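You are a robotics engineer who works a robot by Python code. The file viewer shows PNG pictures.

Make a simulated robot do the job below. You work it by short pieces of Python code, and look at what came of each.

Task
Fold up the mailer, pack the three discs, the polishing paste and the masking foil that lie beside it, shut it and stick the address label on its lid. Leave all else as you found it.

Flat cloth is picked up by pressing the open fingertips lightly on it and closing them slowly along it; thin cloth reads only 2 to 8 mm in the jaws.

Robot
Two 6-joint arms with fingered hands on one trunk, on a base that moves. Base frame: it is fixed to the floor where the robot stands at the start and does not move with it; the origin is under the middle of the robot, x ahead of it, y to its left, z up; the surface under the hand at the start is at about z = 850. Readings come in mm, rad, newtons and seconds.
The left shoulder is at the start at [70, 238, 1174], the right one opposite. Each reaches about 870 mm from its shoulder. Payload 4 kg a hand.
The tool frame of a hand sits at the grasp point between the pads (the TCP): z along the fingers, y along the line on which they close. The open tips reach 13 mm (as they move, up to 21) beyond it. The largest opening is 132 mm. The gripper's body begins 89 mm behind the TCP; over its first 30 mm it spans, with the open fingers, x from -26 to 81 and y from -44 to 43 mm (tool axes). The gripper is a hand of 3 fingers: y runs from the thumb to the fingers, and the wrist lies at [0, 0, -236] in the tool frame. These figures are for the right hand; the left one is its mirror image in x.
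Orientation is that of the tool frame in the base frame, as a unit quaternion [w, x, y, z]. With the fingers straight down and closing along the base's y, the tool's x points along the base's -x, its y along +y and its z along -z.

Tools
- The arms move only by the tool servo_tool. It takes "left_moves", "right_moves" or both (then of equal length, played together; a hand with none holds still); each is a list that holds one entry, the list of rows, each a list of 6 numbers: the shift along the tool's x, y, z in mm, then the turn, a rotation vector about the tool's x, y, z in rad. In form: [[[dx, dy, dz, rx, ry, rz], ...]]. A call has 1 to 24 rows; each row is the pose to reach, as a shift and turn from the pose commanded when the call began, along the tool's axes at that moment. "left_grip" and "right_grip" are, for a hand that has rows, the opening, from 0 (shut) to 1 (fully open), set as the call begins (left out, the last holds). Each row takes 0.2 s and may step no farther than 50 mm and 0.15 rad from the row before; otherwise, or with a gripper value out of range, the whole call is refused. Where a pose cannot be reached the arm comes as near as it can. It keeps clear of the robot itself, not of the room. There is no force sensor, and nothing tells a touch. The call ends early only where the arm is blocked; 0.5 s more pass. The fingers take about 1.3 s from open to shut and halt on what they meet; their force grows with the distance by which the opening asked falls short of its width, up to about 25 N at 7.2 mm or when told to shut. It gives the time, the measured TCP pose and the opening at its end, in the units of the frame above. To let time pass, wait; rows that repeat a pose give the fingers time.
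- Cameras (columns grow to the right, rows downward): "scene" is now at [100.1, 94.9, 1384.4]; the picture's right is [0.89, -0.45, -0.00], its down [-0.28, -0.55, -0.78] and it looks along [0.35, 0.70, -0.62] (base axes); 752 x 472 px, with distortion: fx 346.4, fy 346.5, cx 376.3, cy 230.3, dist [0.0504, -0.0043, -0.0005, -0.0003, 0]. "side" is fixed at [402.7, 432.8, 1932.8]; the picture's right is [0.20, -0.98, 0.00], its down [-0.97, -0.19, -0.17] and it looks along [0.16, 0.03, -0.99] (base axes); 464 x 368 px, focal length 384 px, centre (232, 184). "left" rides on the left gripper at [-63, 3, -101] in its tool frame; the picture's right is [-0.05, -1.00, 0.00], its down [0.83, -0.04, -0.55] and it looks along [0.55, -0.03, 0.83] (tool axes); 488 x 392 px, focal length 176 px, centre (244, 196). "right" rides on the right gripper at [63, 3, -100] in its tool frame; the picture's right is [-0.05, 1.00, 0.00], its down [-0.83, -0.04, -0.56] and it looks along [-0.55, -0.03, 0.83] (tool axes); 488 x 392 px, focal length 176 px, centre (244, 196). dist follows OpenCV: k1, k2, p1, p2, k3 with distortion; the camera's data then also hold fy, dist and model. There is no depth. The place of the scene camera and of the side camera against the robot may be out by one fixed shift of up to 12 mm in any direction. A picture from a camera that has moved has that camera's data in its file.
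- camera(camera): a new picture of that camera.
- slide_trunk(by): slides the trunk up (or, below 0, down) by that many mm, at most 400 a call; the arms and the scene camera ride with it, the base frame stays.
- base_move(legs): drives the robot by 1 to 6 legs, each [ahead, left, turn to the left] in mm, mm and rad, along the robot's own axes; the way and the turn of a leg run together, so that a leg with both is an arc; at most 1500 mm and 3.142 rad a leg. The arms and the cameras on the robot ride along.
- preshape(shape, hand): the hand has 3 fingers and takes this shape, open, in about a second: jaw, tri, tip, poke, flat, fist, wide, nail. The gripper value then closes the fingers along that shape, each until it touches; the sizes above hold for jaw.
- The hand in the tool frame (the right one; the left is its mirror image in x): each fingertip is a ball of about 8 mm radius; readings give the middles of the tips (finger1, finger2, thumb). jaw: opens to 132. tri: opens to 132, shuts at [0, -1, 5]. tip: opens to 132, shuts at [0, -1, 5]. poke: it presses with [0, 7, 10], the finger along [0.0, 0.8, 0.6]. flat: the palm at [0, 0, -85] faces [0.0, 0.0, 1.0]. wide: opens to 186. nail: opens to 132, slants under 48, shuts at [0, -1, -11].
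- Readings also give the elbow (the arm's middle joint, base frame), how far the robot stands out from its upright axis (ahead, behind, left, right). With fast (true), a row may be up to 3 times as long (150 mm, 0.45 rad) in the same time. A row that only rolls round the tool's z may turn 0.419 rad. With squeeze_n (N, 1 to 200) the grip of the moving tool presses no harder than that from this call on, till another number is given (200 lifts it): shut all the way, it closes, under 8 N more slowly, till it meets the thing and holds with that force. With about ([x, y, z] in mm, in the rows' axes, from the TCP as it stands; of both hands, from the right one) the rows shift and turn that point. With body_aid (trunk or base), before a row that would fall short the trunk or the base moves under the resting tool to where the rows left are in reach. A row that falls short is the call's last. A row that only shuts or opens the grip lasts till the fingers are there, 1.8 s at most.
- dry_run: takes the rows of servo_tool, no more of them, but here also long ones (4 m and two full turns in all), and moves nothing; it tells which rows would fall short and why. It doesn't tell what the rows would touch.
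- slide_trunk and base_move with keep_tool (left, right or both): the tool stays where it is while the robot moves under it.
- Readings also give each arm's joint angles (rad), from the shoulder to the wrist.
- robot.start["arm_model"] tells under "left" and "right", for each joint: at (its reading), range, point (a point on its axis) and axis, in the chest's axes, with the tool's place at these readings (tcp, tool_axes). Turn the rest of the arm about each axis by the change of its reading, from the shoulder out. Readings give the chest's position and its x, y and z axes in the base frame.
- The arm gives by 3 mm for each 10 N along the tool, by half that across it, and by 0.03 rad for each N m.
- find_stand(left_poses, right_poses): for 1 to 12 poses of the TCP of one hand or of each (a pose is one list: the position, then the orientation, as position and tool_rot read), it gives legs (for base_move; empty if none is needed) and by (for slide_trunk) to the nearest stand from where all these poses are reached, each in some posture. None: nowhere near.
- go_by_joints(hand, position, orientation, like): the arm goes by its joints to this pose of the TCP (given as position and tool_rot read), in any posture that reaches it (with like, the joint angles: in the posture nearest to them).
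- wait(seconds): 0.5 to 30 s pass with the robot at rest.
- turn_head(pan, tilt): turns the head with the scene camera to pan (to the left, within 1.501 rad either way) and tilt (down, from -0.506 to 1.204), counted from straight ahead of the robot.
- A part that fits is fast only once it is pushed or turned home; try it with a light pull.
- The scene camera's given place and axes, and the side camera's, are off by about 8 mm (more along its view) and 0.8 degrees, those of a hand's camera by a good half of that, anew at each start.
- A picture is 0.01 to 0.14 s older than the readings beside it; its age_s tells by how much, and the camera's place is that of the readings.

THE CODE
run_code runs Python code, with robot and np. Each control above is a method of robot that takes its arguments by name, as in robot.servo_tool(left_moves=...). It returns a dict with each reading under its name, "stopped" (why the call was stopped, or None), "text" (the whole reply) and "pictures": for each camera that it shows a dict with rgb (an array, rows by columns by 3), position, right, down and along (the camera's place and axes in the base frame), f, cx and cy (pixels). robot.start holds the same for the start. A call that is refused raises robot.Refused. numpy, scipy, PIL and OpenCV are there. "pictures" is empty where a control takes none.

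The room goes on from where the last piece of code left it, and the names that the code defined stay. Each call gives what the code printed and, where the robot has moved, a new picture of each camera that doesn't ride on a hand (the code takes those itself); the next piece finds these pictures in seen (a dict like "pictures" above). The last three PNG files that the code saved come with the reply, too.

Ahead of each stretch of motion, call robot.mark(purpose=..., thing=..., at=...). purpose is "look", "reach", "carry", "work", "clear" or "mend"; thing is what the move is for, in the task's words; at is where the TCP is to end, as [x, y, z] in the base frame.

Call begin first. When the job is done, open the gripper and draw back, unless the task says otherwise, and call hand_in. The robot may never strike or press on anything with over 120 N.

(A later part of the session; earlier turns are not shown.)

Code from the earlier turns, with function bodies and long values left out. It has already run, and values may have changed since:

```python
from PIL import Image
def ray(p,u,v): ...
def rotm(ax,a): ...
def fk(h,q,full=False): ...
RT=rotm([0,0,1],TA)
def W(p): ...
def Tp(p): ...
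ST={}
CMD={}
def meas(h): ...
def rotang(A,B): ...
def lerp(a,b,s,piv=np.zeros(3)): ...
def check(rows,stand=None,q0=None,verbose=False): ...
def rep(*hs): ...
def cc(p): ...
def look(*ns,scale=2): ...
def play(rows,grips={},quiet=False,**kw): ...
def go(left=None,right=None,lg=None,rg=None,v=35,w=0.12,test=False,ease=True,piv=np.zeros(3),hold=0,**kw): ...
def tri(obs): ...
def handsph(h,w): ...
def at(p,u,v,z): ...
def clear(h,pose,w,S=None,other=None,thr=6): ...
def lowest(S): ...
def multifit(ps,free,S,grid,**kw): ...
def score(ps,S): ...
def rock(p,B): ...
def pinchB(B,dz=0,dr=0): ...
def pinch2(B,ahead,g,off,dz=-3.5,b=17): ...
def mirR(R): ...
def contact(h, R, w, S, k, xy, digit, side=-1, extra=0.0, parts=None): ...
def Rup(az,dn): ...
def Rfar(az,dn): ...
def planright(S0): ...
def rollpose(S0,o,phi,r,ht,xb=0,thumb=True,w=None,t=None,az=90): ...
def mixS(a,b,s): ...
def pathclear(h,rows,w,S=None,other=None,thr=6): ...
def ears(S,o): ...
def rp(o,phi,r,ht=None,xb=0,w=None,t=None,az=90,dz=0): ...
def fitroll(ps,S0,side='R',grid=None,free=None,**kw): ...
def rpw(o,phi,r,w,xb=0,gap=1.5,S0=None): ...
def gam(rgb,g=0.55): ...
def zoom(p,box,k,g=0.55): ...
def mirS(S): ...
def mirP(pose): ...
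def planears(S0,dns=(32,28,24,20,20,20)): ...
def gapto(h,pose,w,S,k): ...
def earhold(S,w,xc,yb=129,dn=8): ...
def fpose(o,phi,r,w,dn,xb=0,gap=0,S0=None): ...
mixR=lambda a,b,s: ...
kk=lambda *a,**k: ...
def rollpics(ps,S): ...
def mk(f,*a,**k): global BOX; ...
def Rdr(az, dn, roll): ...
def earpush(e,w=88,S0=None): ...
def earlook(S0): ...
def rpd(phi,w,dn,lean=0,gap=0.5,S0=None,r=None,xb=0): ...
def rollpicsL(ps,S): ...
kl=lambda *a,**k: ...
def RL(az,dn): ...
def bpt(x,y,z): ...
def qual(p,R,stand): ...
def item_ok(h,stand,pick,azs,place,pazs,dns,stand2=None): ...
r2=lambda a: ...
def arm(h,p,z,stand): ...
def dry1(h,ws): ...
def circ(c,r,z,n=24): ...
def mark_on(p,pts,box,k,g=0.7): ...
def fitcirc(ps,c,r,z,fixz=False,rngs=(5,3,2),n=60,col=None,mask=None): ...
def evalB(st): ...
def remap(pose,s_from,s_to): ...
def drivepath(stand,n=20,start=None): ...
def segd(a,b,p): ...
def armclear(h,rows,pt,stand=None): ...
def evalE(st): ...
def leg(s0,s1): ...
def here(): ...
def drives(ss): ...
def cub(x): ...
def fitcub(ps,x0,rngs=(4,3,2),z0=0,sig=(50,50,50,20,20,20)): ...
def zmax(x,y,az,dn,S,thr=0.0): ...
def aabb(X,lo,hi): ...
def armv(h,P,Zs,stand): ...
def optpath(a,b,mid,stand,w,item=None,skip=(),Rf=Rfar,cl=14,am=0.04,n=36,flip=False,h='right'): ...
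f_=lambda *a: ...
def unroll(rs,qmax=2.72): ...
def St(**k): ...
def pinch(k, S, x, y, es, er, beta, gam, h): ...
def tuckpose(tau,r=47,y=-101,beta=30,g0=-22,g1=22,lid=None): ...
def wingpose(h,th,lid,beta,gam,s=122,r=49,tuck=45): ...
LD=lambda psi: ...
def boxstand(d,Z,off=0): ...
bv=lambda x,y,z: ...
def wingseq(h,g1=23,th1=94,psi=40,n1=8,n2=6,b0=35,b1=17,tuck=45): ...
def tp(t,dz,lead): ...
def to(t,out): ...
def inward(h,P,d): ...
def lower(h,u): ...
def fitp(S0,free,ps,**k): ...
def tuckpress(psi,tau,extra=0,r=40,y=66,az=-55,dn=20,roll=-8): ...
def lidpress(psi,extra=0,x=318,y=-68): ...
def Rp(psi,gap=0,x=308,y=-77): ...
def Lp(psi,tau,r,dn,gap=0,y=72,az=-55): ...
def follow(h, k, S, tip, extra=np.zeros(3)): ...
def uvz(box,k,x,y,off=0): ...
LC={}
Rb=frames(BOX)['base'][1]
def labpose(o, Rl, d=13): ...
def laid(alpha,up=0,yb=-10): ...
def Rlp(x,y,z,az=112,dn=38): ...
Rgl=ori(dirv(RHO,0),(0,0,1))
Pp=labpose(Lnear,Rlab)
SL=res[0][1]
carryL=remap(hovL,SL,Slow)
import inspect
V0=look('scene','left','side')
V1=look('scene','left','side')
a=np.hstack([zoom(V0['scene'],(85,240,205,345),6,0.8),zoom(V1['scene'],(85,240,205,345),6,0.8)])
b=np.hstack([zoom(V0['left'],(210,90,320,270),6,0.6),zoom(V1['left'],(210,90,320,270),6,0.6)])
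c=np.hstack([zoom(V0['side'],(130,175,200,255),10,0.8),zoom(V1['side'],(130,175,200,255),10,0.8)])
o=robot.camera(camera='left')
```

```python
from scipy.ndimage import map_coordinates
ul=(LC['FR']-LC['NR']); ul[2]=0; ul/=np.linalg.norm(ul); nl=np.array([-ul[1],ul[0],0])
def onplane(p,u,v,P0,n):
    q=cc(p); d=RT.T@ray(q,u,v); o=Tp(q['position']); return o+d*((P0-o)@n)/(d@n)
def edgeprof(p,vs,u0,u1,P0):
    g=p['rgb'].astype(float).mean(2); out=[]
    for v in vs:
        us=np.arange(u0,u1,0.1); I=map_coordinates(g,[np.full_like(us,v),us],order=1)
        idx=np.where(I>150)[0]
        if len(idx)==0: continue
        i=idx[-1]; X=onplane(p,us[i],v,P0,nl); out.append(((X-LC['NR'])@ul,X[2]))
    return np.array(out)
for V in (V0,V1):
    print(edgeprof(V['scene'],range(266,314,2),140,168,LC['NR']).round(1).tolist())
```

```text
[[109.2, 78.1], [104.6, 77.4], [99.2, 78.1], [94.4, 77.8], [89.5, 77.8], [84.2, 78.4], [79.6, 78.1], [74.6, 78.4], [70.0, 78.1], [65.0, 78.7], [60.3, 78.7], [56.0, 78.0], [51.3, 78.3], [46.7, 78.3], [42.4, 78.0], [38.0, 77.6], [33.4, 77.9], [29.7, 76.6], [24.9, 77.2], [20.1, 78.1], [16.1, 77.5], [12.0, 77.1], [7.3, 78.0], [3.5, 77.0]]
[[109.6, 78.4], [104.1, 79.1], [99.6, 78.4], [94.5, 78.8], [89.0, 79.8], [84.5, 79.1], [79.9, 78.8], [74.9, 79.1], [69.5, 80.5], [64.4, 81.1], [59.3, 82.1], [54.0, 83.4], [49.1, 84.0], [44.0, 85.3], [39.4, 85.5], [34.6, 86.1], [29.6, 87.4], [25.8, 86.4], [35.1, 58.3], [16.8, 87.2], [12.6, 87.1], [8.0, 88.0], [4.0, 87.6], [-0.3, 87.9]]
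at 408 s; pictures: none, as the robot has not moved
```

```python
o0=(LC['NL']+LC['NR'])/2; o0[2]=74.7
H=o0+ul*77.3
pin=np.array([0,-6.0,5.5])
def peel(a1,a2,ext=0):
    R=rotm(nl,np.radians(a1))@Pp[1]
    a1,a2=np.radians([a1,a2])
    P=H-ul*(38.7*np.cos(a2)+27*np.cos(a1))+np.array([0,0,38.7*np.sin(a2)+27*np.sin(a1)+ext])
    return P-R@pin,R
pm,Rm=meas('left'); Pn=pm+Rm@pin; print('pinch now',(Pn-H)@ul,(Pn-H)@nl,Pn[2]-H[2], np.linalg.norm(Pn-H))
for a in [(0,15),(12,25),(25,38),(35,52)]: print(a,peel(*a)[0].round(1),peel(*a)[1][:,2].round(2))
ways=[peel(12,26),peel(24,40),peel(33,54,2)]
rows=go(left=ways,v=10,w=0.08,test=True)
print(len(rows['left']))
```

```text
pinch now -66.21176062929727 1.6169648731971764 11.91280845687605 67.29432982326766
(0, 15) [  3.5 467.7  90.7] [ 0.97 -0.23  0.  ]
(12, 25) [  7.7 468.2 103.6] [ 0.95 -0.23 -0.2 ]
(25, 38) [ 15.8 469.1 117.6] [ 0.89 -0.24 -0.4 ]
(35, 52) [ 26.2 470.3 128.6] [ 0.8  -0.25 -0.54]
 check left: n=9 err=0.2 margin=0.40 jump=0.12 end=[-0.76, 1.3, 0.0, 1.69, 0.79, 0.2, 0.57]
9
at 410 s; pictures: scene, side
```

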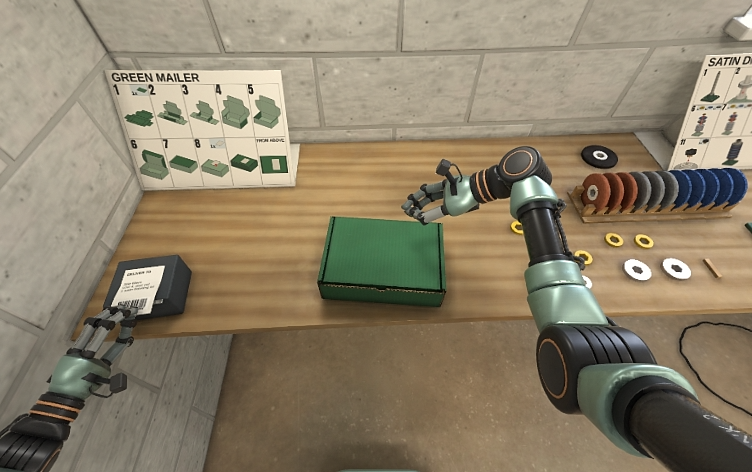

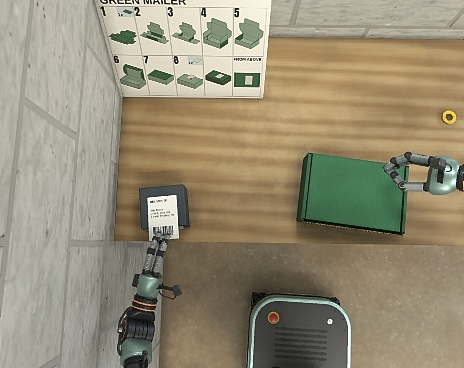

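```python
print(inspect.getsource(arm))
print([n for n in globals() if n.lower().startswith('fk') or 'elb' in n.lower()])
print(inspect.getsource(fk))
for a in [(0,15),(12,26),(20,38),(24,40),(24,50),(33,54)]:
    p,R=peel(*a); print(a,arm('left',p,R[:,2],None), (p-236*R[:,2]).round(0))
print(Tp(ST['left_elbow']))
```

```text
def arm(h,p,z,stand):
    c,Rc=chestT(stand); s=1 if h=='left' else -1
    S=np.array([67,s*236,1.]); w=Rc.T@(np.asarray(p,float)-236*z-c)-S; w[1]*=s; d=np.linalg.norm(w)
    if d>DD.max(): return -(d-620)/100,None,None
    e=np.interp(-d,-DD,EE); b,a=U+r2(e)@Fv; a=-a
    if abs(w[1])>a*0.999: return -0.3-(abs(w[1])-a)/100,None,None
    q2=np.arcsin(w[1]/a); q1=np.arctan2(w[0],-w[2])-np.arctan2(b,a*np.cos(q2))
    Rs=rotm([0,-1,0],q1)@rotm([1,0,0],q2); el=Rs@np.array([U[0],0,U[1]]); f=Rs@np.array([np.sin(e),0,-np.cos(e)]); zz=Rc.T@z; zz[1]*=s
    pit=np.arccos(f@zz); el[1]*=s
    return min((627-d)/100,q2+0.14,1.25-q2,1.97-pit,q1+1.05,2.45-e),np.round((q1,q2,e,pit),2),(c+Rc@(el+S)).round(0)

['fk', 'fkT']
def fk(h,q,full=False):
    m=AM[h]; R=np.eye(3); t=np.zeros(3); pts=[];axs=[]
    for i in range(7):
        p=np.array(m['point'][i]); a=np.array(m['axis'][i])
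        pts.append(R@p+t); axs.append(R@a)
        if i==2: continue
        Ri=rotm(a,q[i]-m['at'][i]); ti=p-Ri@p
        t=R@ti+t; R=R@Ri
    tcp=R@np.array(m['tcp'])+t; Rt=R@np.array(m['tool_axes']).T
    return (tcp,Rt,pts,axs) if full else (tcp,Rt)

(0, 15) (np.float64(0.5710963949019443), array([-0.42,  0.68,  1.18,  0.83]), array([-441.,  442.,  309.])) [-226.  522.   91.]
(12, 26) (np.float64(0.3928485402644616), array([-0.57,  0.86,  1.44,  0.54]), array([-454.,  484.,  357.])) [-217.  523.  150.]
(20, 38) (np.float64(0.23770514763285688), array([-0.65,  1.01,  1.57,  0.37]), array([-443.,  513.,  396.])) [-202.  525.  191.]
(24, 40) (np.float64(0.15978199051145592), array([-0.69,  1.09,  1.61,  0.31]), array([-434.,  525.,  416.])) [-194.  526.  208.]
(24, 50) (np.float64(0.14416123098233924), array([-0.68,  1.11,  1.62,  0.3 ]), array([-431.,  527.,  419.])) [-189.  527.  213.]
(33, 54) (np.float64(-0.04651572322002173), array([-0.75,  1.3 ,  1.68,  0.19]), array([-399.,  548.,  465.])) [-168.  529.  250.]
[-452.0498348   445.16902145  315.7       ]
at 410 s; pictures: none, as the robot has not moved
```

```python
robot.mark(purpose='work',thing='address label',at=W(peel(20,58,3)[0]).tolist())
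go(left=[peel(10,28),peel(17,44),peel(20,58,3)],v=9,w=0.08)
print(ST['left_fingertips'],Tp(ST['left_elbow']))
V2=look('scene','left','side')
a=np.hstack([zoom(V1['scene'],(75,230,205,345),6,0.8),zoom(V2['scene'],(75,230,205,345),6,0.8)])
c=np.hstack([zoom(V1['side'],(130,175,200,255),10,0.8),zoom(V2['side'],(130,175,200,255),10,0.8)])
Image.fromarray(a).save('a.png'); Image.fromarray(c).save('c.png')
```

```text
left: t=412.3 at [ 26.3 469.7 128.1] dev [ 2.1 -0.4  0.9] rot [-0.1  0.1 -0.1] w=0.0
[[-12.6, 2.2, 3.6], [12.6, 4.1, 3.4], [0.5, -10.6, 5.6]] [-438.65148494  517.54031563  403.8       ]
at 414 s; pictures: scene, side, b.png, a.png, c.png
```

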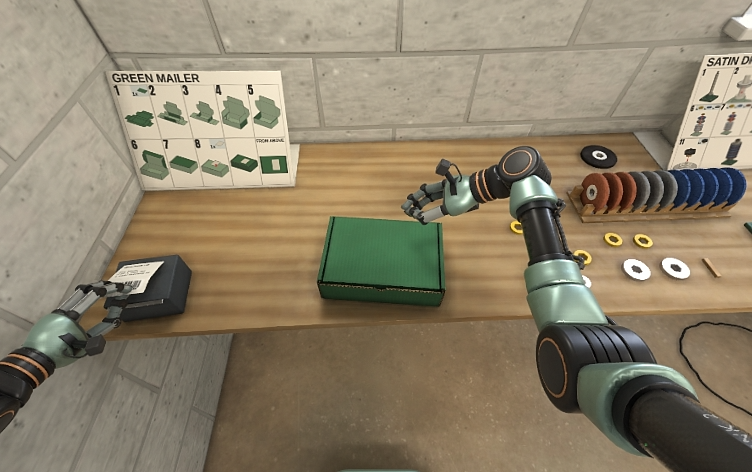

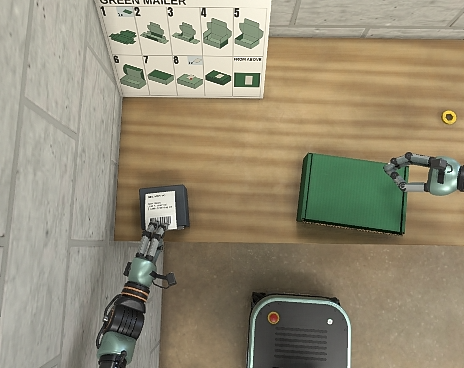

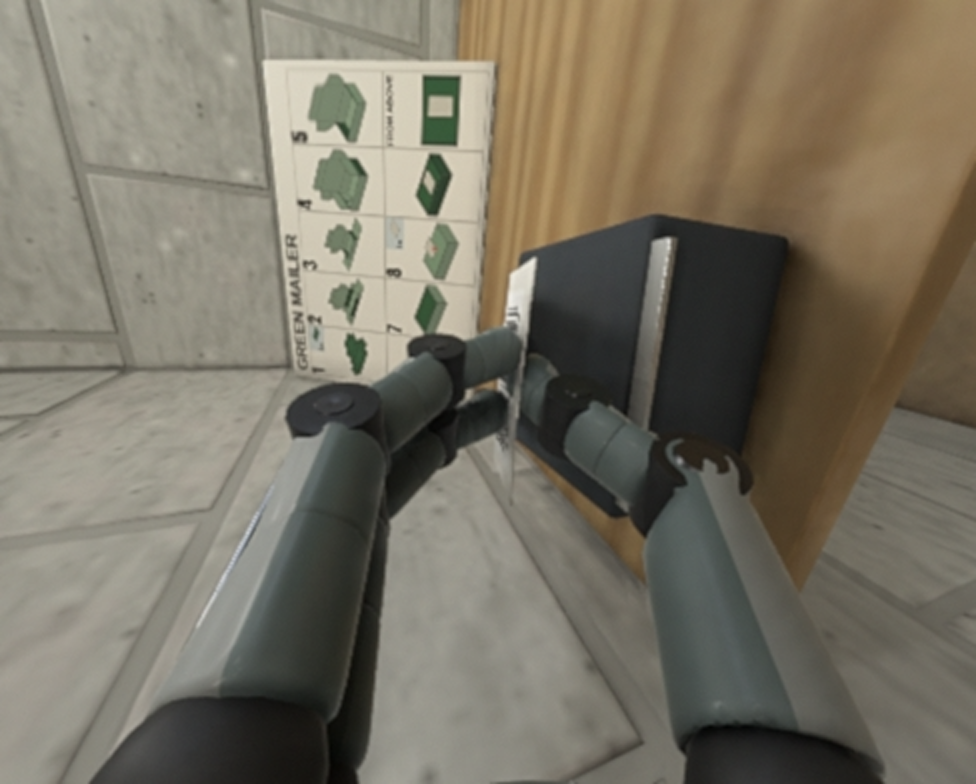

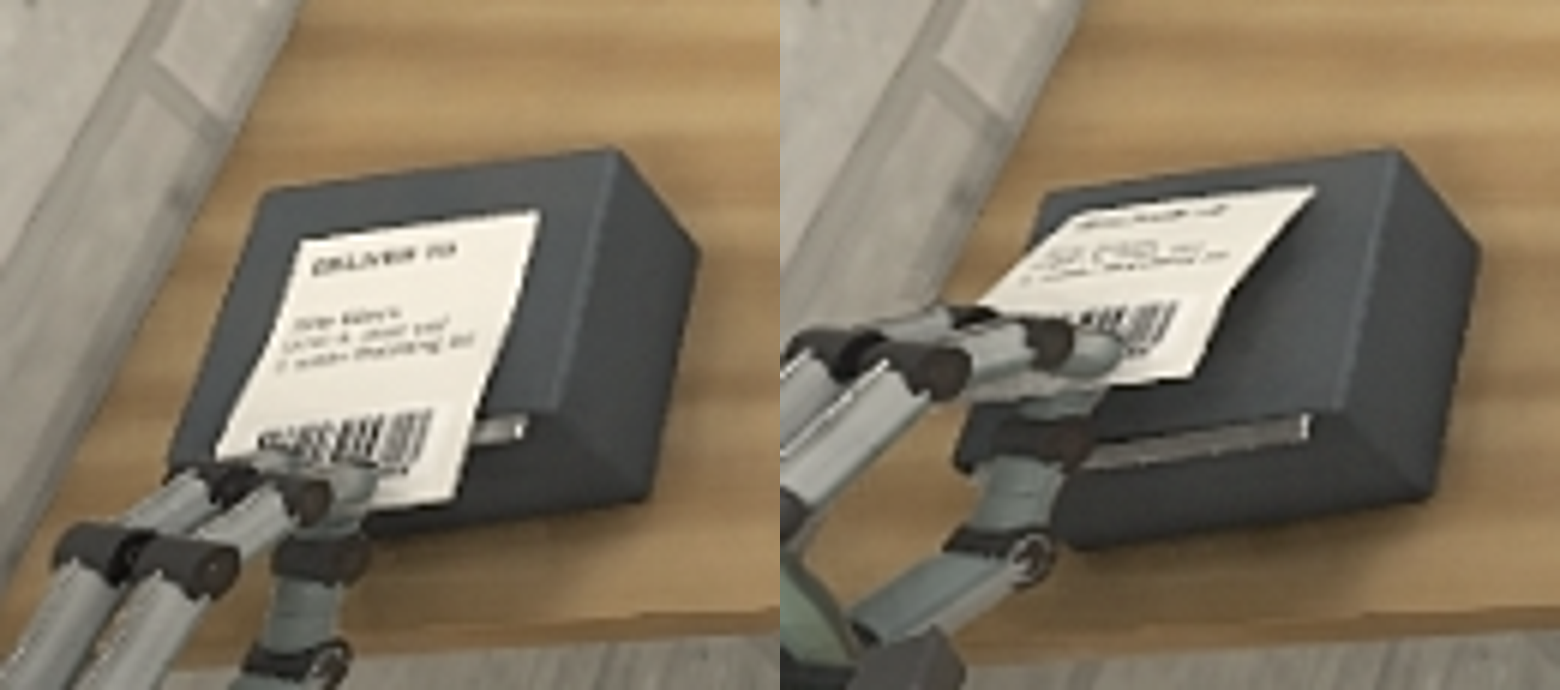

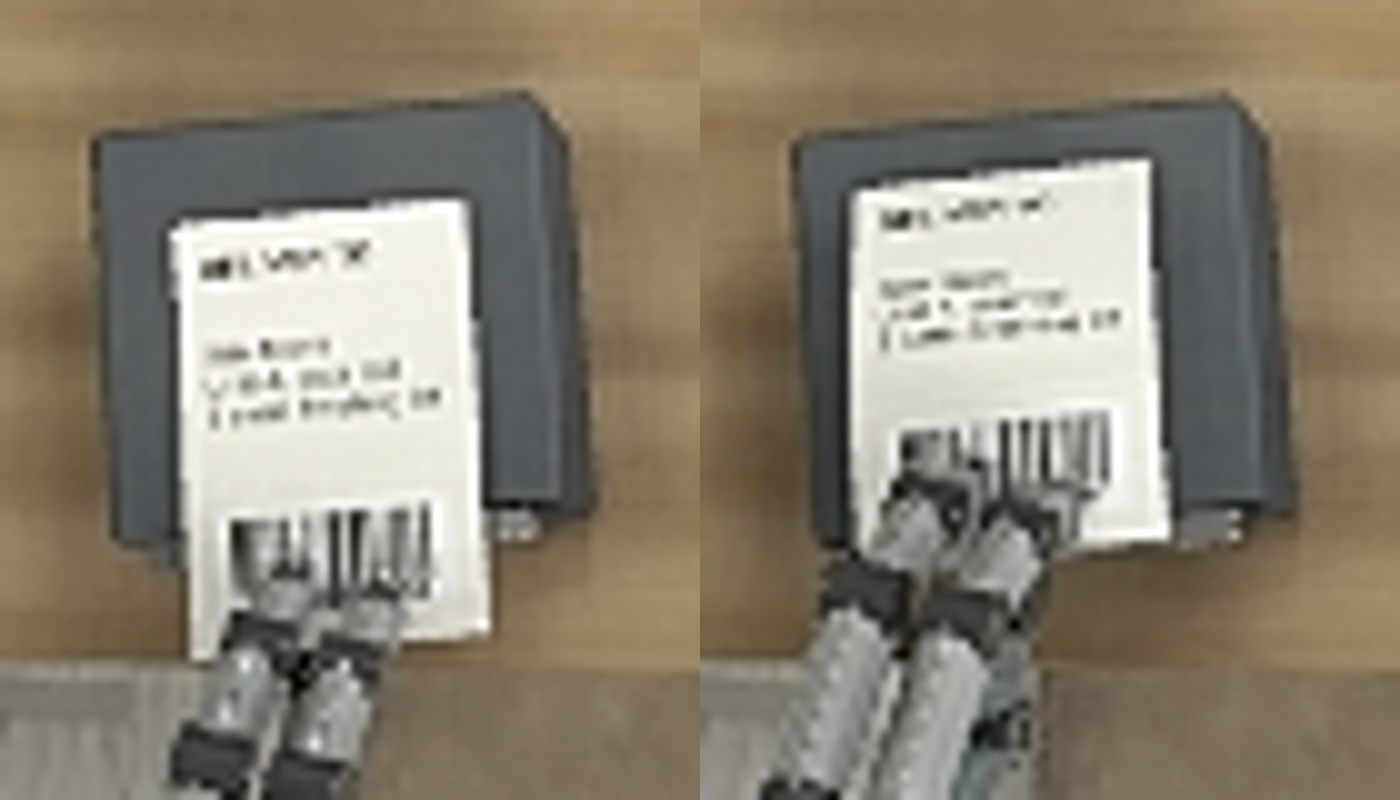

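```python
s,d=V2['scene'],V2['side']
C2={'FR':tri([(s,163.7,260.7),(d,174.5,190.5)]),'FL':tri([(s,122.8,265.3),(d,144.7,193.5)]),'NR':tri([(s,143.2,292.5),(d,176.5,228.5)])}
pm,Rm=meas('left')
for k,X in C2.items(): print(k,X.round(1),'label frame',np.round([(X-o0)@ul,(X-o0)@nl,X[2]-o0[2]],1),'tool',(Rm.T@(X-pm)).round(1))
print(edgeprof(s,range(262,292,2),135,168,C2['NR']).round(1).tolist())
# reference: same for V0
s0,d0=V0['scene'],V0['side']
for k,(a,b) in {'FR':((165.0,264.7),(176.3,194.5)),'FL':((125.3,269.7),(146.7,197.0)),'NR':((153.2,313.8),(179.3,237.8))}.items(): print(k,tri([(s0,*a),(d0,*b)]).round(1),LC[k].round(1))
```

```text
FR [122.4 443.8  78.9] label frame [123.3 -35.    4.2] tool [  1.2 -14.3 110.1]
FL [112.8 520.9  82.5] label frame [122.2  42.7   7.8] tool [ 73.5 -11.4  81.5]
NR [ 21.5 427.9 124.9] label frame [ 21.2 -39.7  50.2] tool [-41.2  -6.2   6.7]
[[112.8, 88.1], [104.4, 93.4], [96.2, 98.7], [89.4, 101.8], [82.0, 106.2], [75.4, 109.2], [68.6, 112.8], [62.2, 116.0], [56.0, 118.9], [50.6, 120.5], [45.7, 121.2], [40.8, 122.2], [35.6, 123.8], [31.5, 123.3], [26.1, 125.4]]
FR [112.2 438.6  78.3] [114.9 439.6  74.4]
FL [104.5 516.1  77.2] [106.9 517.1  75.8]
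NR [1.000e-01 4.264e+02 7.660e+01] [4.000e-01 4.269e+02 7.370e+01]
at 414 s; pictures: none, as the robot has not moved
```

```python
Rn=CMD['left'][1]
ways=[((22,462,160),mixR(Rn,Pp[1],0.35)),((20,380,185),mixR(mixR(Rn,Pp[1],0.5),carryL[1],0.2)),((72,195,190),mixR(Pp[1],carryL[1],0.66))]
for p,R in ways: print(arm('left',np.array(p,float),R[:,2],None))
rows=go(left=ways,v=30,w=0.09,test=True)
print(np.round(check(rows)) if False else '')
```

```text
(np.float64(0.14824764567502569), array([-0.72,  1.1 ,  1.65,  0.48]), array([-438.,  526.,  421.]))
(np.float64(0.12081155730476789), array([-0.74,  1.13,  1.83,  0.41]), array([-435.,  530.,  429.]))
(np.float64(0.5993692907295605), array([-0.24,  0.52,  1.85,  0.61]), array([-408.,  397.,  272.]))
 check left: n=12 err=0.2 margin=0.41 jump=0.56 end=[-0.24, 0.51, 0.0, 1.85, -1.53, 0.62, 2.02]
at 416 s; pictures: scene, side
```

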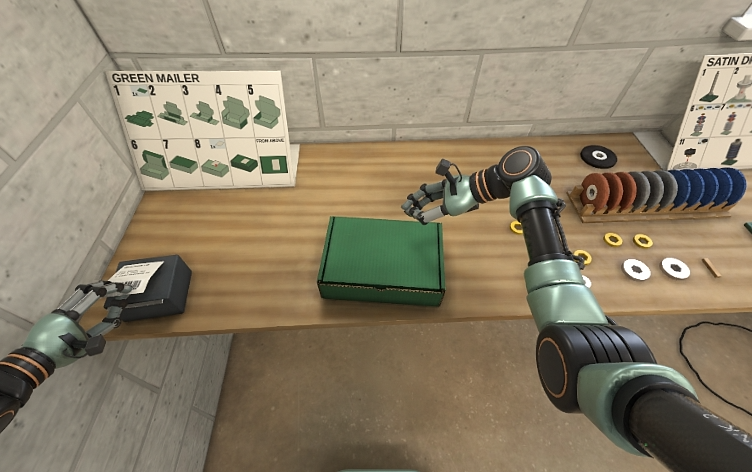

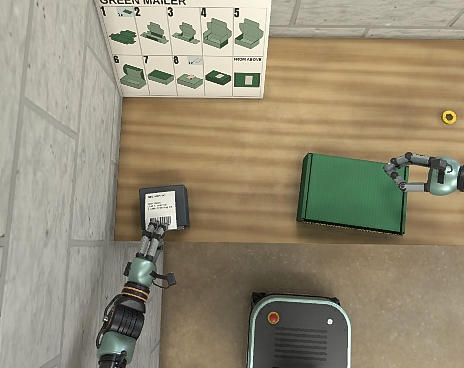

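```python
ways=[((24,460,152),mixR(Rn,Pp[1],0.6)),((30,370,175),mixR(Pp[1],carryL[1],0.12)),((72,195,190),mixR(Pp[1],carryL[1],0.66))]
for p,R in ways: print(arm('left',np.array(p,float),R[:,2],None))
rows=go(left=ways,v=24,w=0.07,test=True)
robot.mark(purpose='carry',thing='address label',at=W(carryL[0]).tolist())
play(rows)
print(ST['left_fingertips'])
V3=look('scene','left','side')
```

```text
(np.float64(0.29507566550572906), array([-0.62,  0.95,  1.57,  0.53]), array([-450.,  503.,  382.]))
(np.float64(0.43896505494353244), array([-0.58,  0.81,  1.72,  0.45]), array([-464.,  474.,  349.]))
(np.float64(0.5993692907295605), array([-0.24,  0.52,  1.85,  0.61]), array([-408.,  397.,  272.]))
 check left: n=16 err=0.2 margin=0.51 jump=0.35 end=[-0.24, 0.51, 0.0, 1.85, -1.53, 0.62, 2.02]
 left: t=421.7 at [ 72.5 192.8 191.5] dev [ 0.5 -2.2  1.5] rot [ 0.2  0.3 -0.1] w=0.0
[[-12.6, 2.2, 3.6], [12.6, 4.1, 3.4], [0.5, -10.6, 5.6]]
at 423 s; pictures: scene, side, a.png, b.png, c.png
```

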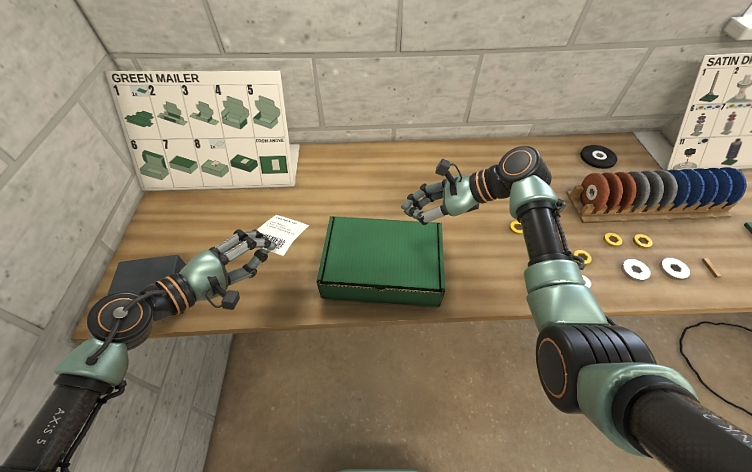

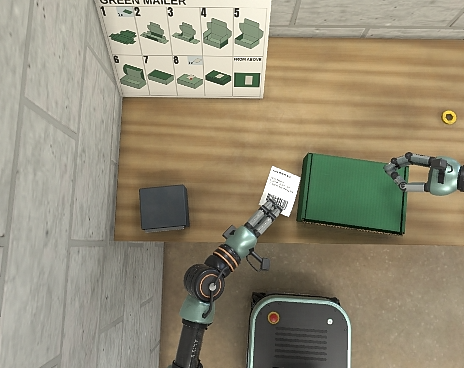

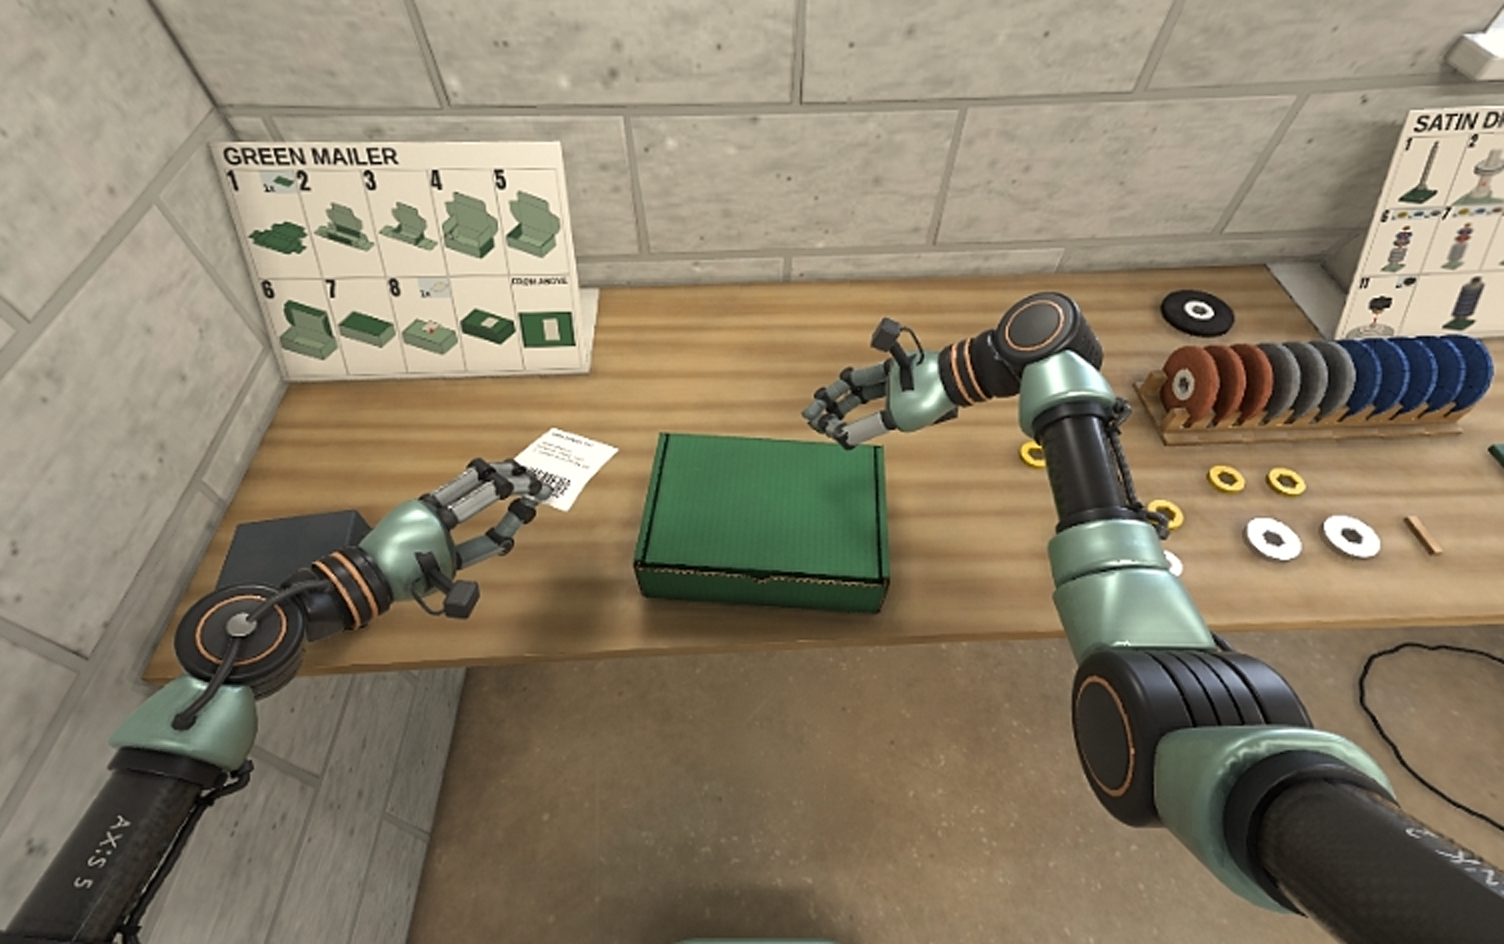

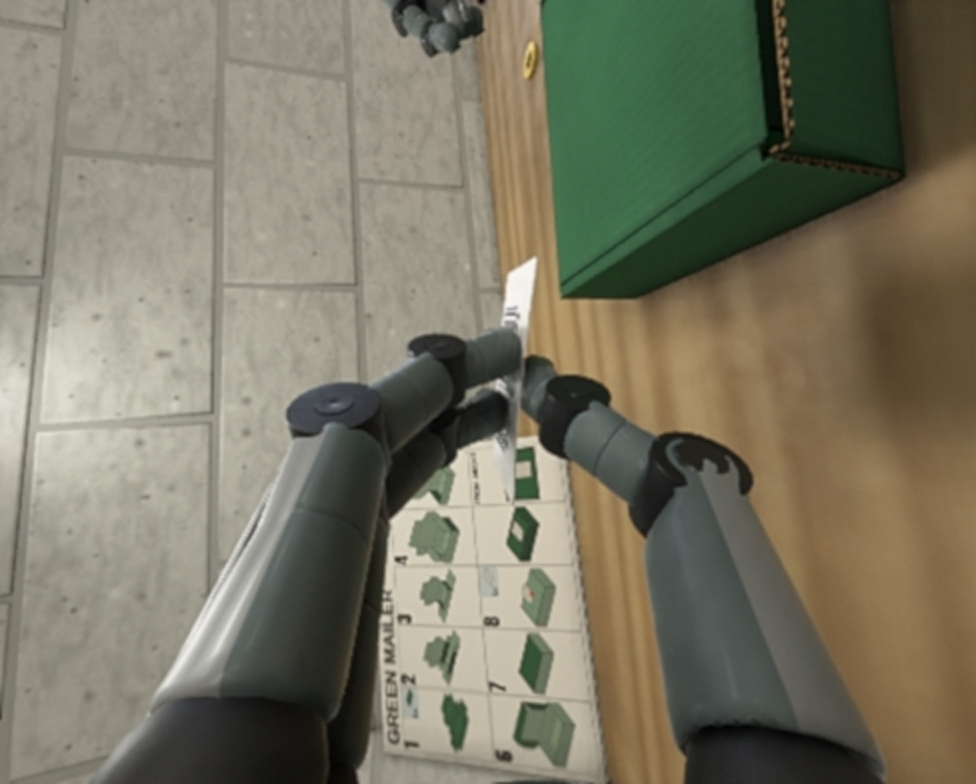

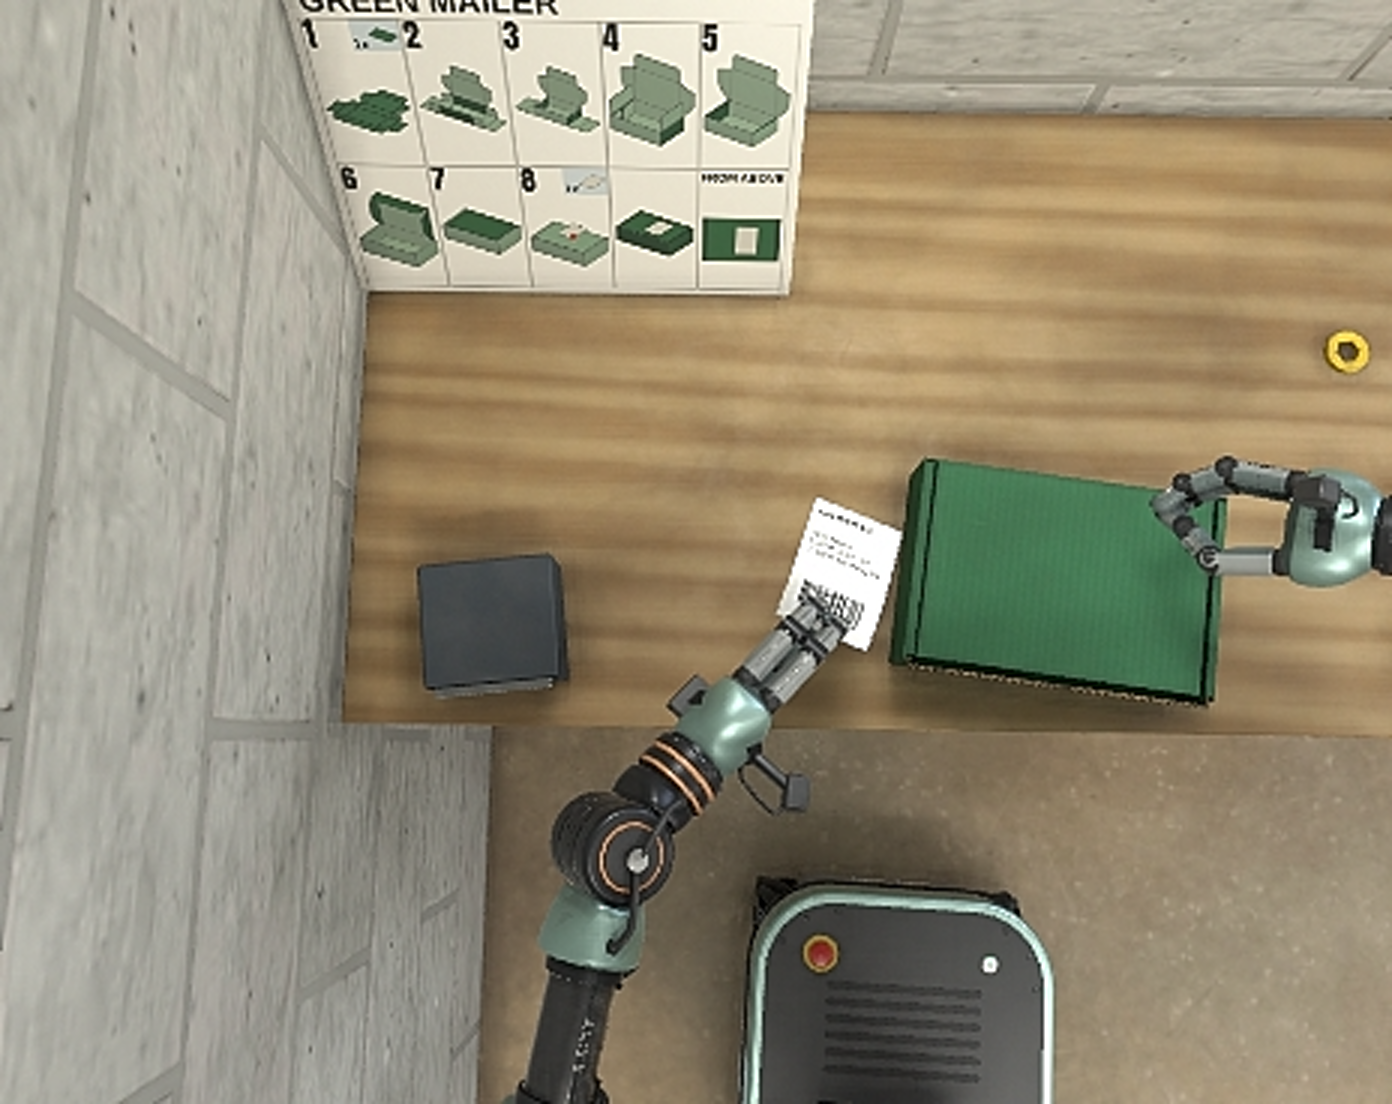

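```python
s,d=V3['scene'],V3['side']
C3={'FL':tri([(s,275.7,213.7),(d,272,165.3)]),'FR':tri([(s,309.2,223.7),(d,300.7,176.7)]),'NR':tri([(s,283.7,255.2),(d,288.3,216.3)])}
pm,Rm=meas('left'); Rl=Rm@Rgl.T
for k,X in C3.items(): print(k,X.round(1),'tool',(Rm.T@(X-pm)).round(1),'lab',(Rl.T@(X-pm)).round(1))
print(Rl.round(2), np.linalg.norm(C3['FL']-C3['FR']), np.linalg.norm(C3['NR']-C3['FR']))
tips=[pm+Rm@np.array(t) for t in ST['left_fingertips']]
Image.fromarray(mark_on(s,tips+list(C3.values()),(235,200,325,275),10,1.0)).save('a.png')
Image.fromarray(mark_on(d,tips+list(C3.values()),(245,155,315,230),12,1.0)).save('b.png')
Image.fromarray(mark_on(V3['left'],tips+list(C3.values()),(215,110,305,270),7,1.0)).save('c.png')
```

```text
FL [177.  195.5 159. ] tool [74.1 -8.3 80.2] lab [100.8  42.2  -8.3]
FR [151.  124.3 153.2] tool [  4.4 -10.3 110.5] lab [105.3 -33.7 -10.3]
NR [ 51.2 160.  186.2] tool [-38.2  -5.5   8.1] lab [ -5.5 -38.7  -5.5]
[[ 0.89  0.39  0.22]
 [-0.37  0.92 -0.13]
 [-0.26  0.04  0.97]] 76.01422885997148 111.04158365265938
at 423 s; pictures: a.png, b.png, c.png
```

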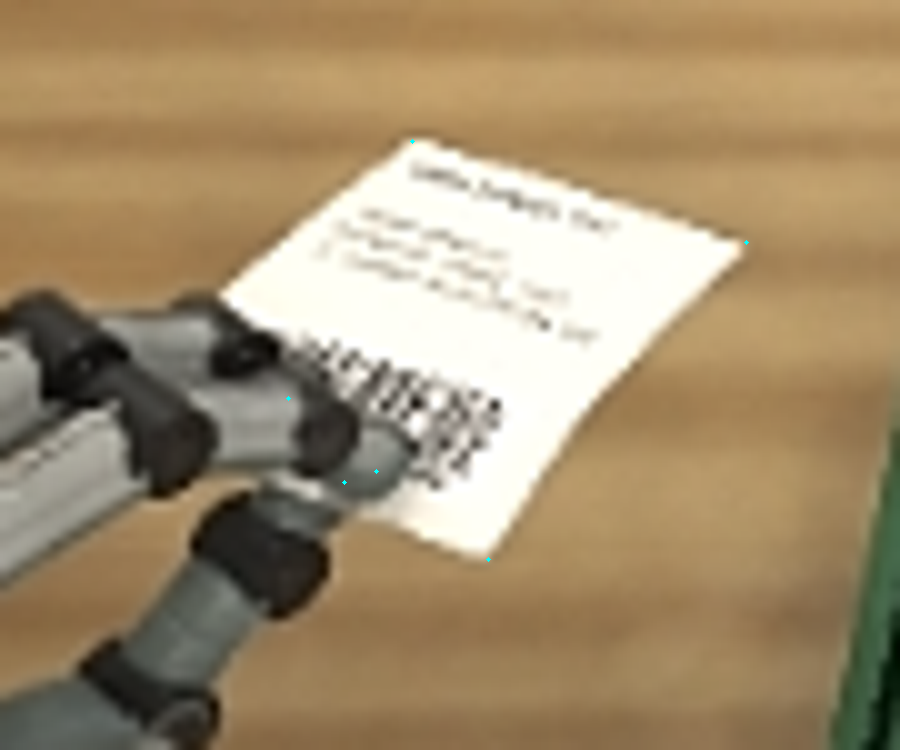

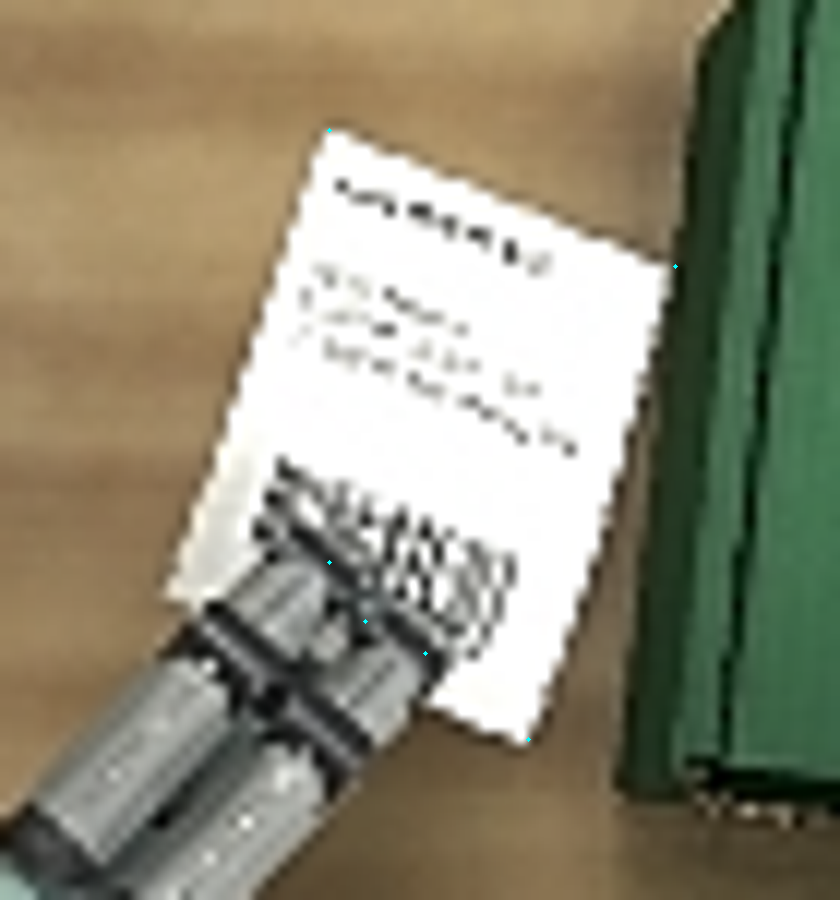

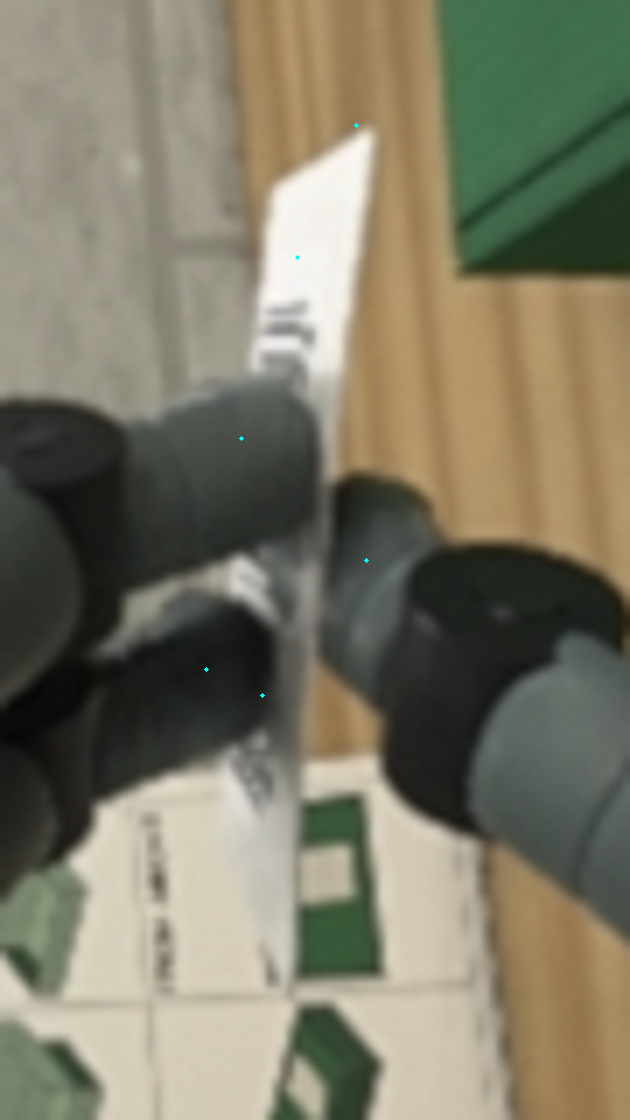

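```python
Lt={k:Rm.T@(X-pm) for k,X in C3.items()}
Ft=(Lt['FL']+Lt['FR'])/2
yaw_l=np.radians(2.9)
Rgl2=rotm([0,0,1],-yaw_l)@Rgl     # tool in label frame
def lay(alpha,up=0,xb=56,yb=-10):
    R=Rb@rotm([0,1,0],np.radians(alpha))@Rgl2
    return bpt(xb,yb,79.5+up)-R@Ft,R
def labpts(pose):
    p,R=pose; NL=Lt['NR']+Lt['FL']-Lt['FR']
    return np.array([p+R@(a*(1-s)+b*s) for a,b in((Lt['NR'],Lt['FR']),(NL,Lt['FL']),((NL+Lt['NR'])/2,Ft)) for s in np.linspace(0,1,8)])
def inb(X): return Rb.T@(np.asarray(X)-bpt(0,0,0))
for al in (18,22,26):
    P=lay(al); print(al,inb(P[0]).round(1),clear('left',P,0,thr=40),arm('left',P[0],P[1][:,2],SL)[:2])
S0=here()
cl=remap(carryL,S0,SL); cr=remap(CMD['right'],S0,SL)
print('after drive L',inb(cl[0]).round(0),'R',inb(cr[0]).round(0),'lay',inb(lay(22)[0]).round(0), np.degrees(rotang(cl[1],lay(22)[1])))
Pr,rr,nn=handsph('right',0); Xr=CMD['right'][0]+Pr@CMD['right'][1].T
for s_ in np.linspace(0,1,6):
    P=lerp(CMD['left'],carryL,s_); L=labpts(P)
    print(round(s_,1),L[:,2].min().round(0),(np.linalg.norm(L[:,None]-Xr[None],axis=2)-rr).min().round(0),clear('left',P,0,other=(CMD['right'],0),thr=15))
for st in drivepath(SL,8):
    print(np.round(st),clear('left',remap(carryL,S0,st),0,thr=20),clear('right',remap(CMD['right'],S0,st),0,thr=20))
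for x in (37,0,-38,-48):
    best=[]
    for az in range(60,150,10):
        for dn in (25,32,38,45,55):
            P=Rlp(x,-22,79,az,dn); m=arm('right',P[0],P[1][:,2],SL); best.append((round(m[0],2),az,dn))
    print(x,sorted(best)[::-1][:4])
```

```text
18 [-39.2  -9.1 120.2] [('F', 'th2', 8.4), ('lid', 'th2', 8.5), ('tuck', 'th2', 8.5)] (np.float64(0.12213496496827317), array([ 0.18, -0.02,  1.32,  1.03]))
22 [-36.1  -9.1 126.8] [('F', 'th2', 18.7), ('lid', 'th2', 18.6), ('tuck', 'th2', 18.6)] (np.float64(0.10995695667555073), array([ 0.19, -0.03,  1.37,  1.07]))
26 [-32.6  -9.1 133.1] [('F', 'th2', 29.1), ('lid', 'th2', 28.6), ('tuck', 'th2', 28.6)] (np.float64(0.09524512254554428), array([ 0.21, -0.04,  1.41,  1.12]))
after drive L [-41. -10. 165.] R [ 55. -58. 166.] lay [-36.  -9. 127.] 2.900000000000001
0.0 152.0 199.0 []
0.2 145.0 159.0 []
0.4 138.0 121.0 []
0.6 131.0 85.0 []
0.8 124.0 54.0 []
1.0 118.0 32.0 []
[-460.    4. 1399.   -3.] [] []
[-4.650e+02 -4.600e+01  1.399e+03  1.000e+00] [] []
[-465.  -96. 1399.    6.] [] []
[-462. -146. 1399.   10.] [] []
[-455. -196. 1399.   15.] [] []
[-444. -245. 1399.   19.] [] []
[-429. -293. 1399.   24.] [] []
[-411. -340. 1399.   28.] [] []
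37 [(np.float64(0.09), 110, 32), (np.float64(0.09), 110, 25), (np.float64(0.09), 100, 25), (np.float64(0.06), 110, 38)]
0 [(np.float64(0.08), 110, 25), (np.float64(0.07), 120, 32), (np.float64(0.05), 110, 32), (np.float64(0.04), 120, 38)]
-38 [(np.float64(0.05), 120, 25), (np.float64(0.03), 130, 32), (np.float64(0.03), 110, 25), (np.float64(0.02), 120, 32)]
-48 [(np.float64(0.04), 120, 25), (np.float64(0.03), 130, 25), (np.float64(0.02), 130, 32), (np.float64(0.01), 110, 25)]
at 423 s; pictures: none, as the robot has not moved
```

```python
robot.mark(purpose='carry',thing='address label',at=W(lay(20)[0]).tolist())
go(left=[carryL],v=30,w=0.09)
drives([SL])
rep()
print(inb(CMD['left'][0]).round(1),inb(CMD['right'][0]).round(1))
V4=look('scene','right','side')
```

```text
left: t=425.5 at [123.2   8.  164.7] dev [ 1.8 -0.5 -1.9] rot [-0.   0.2 -0.1] w=0.0
None [-411.  -336.1 1398.1   28.2]
 left: t=428.3 at [ 82.8 -28.2 166.3] dev [0. 0. 0.] rot [0. 0. 0.] w=0.0
 right: t=428.3 at [170.5 -89.3 167.3] dev [0. 0. 0.] rot [0. 0. 0.] w=0.1
[-44.6  -1.8 164.4] [ 50.  -51.5 165.4]
at 430 s; pictures: scene, side, a.png, b.png, c.png
```

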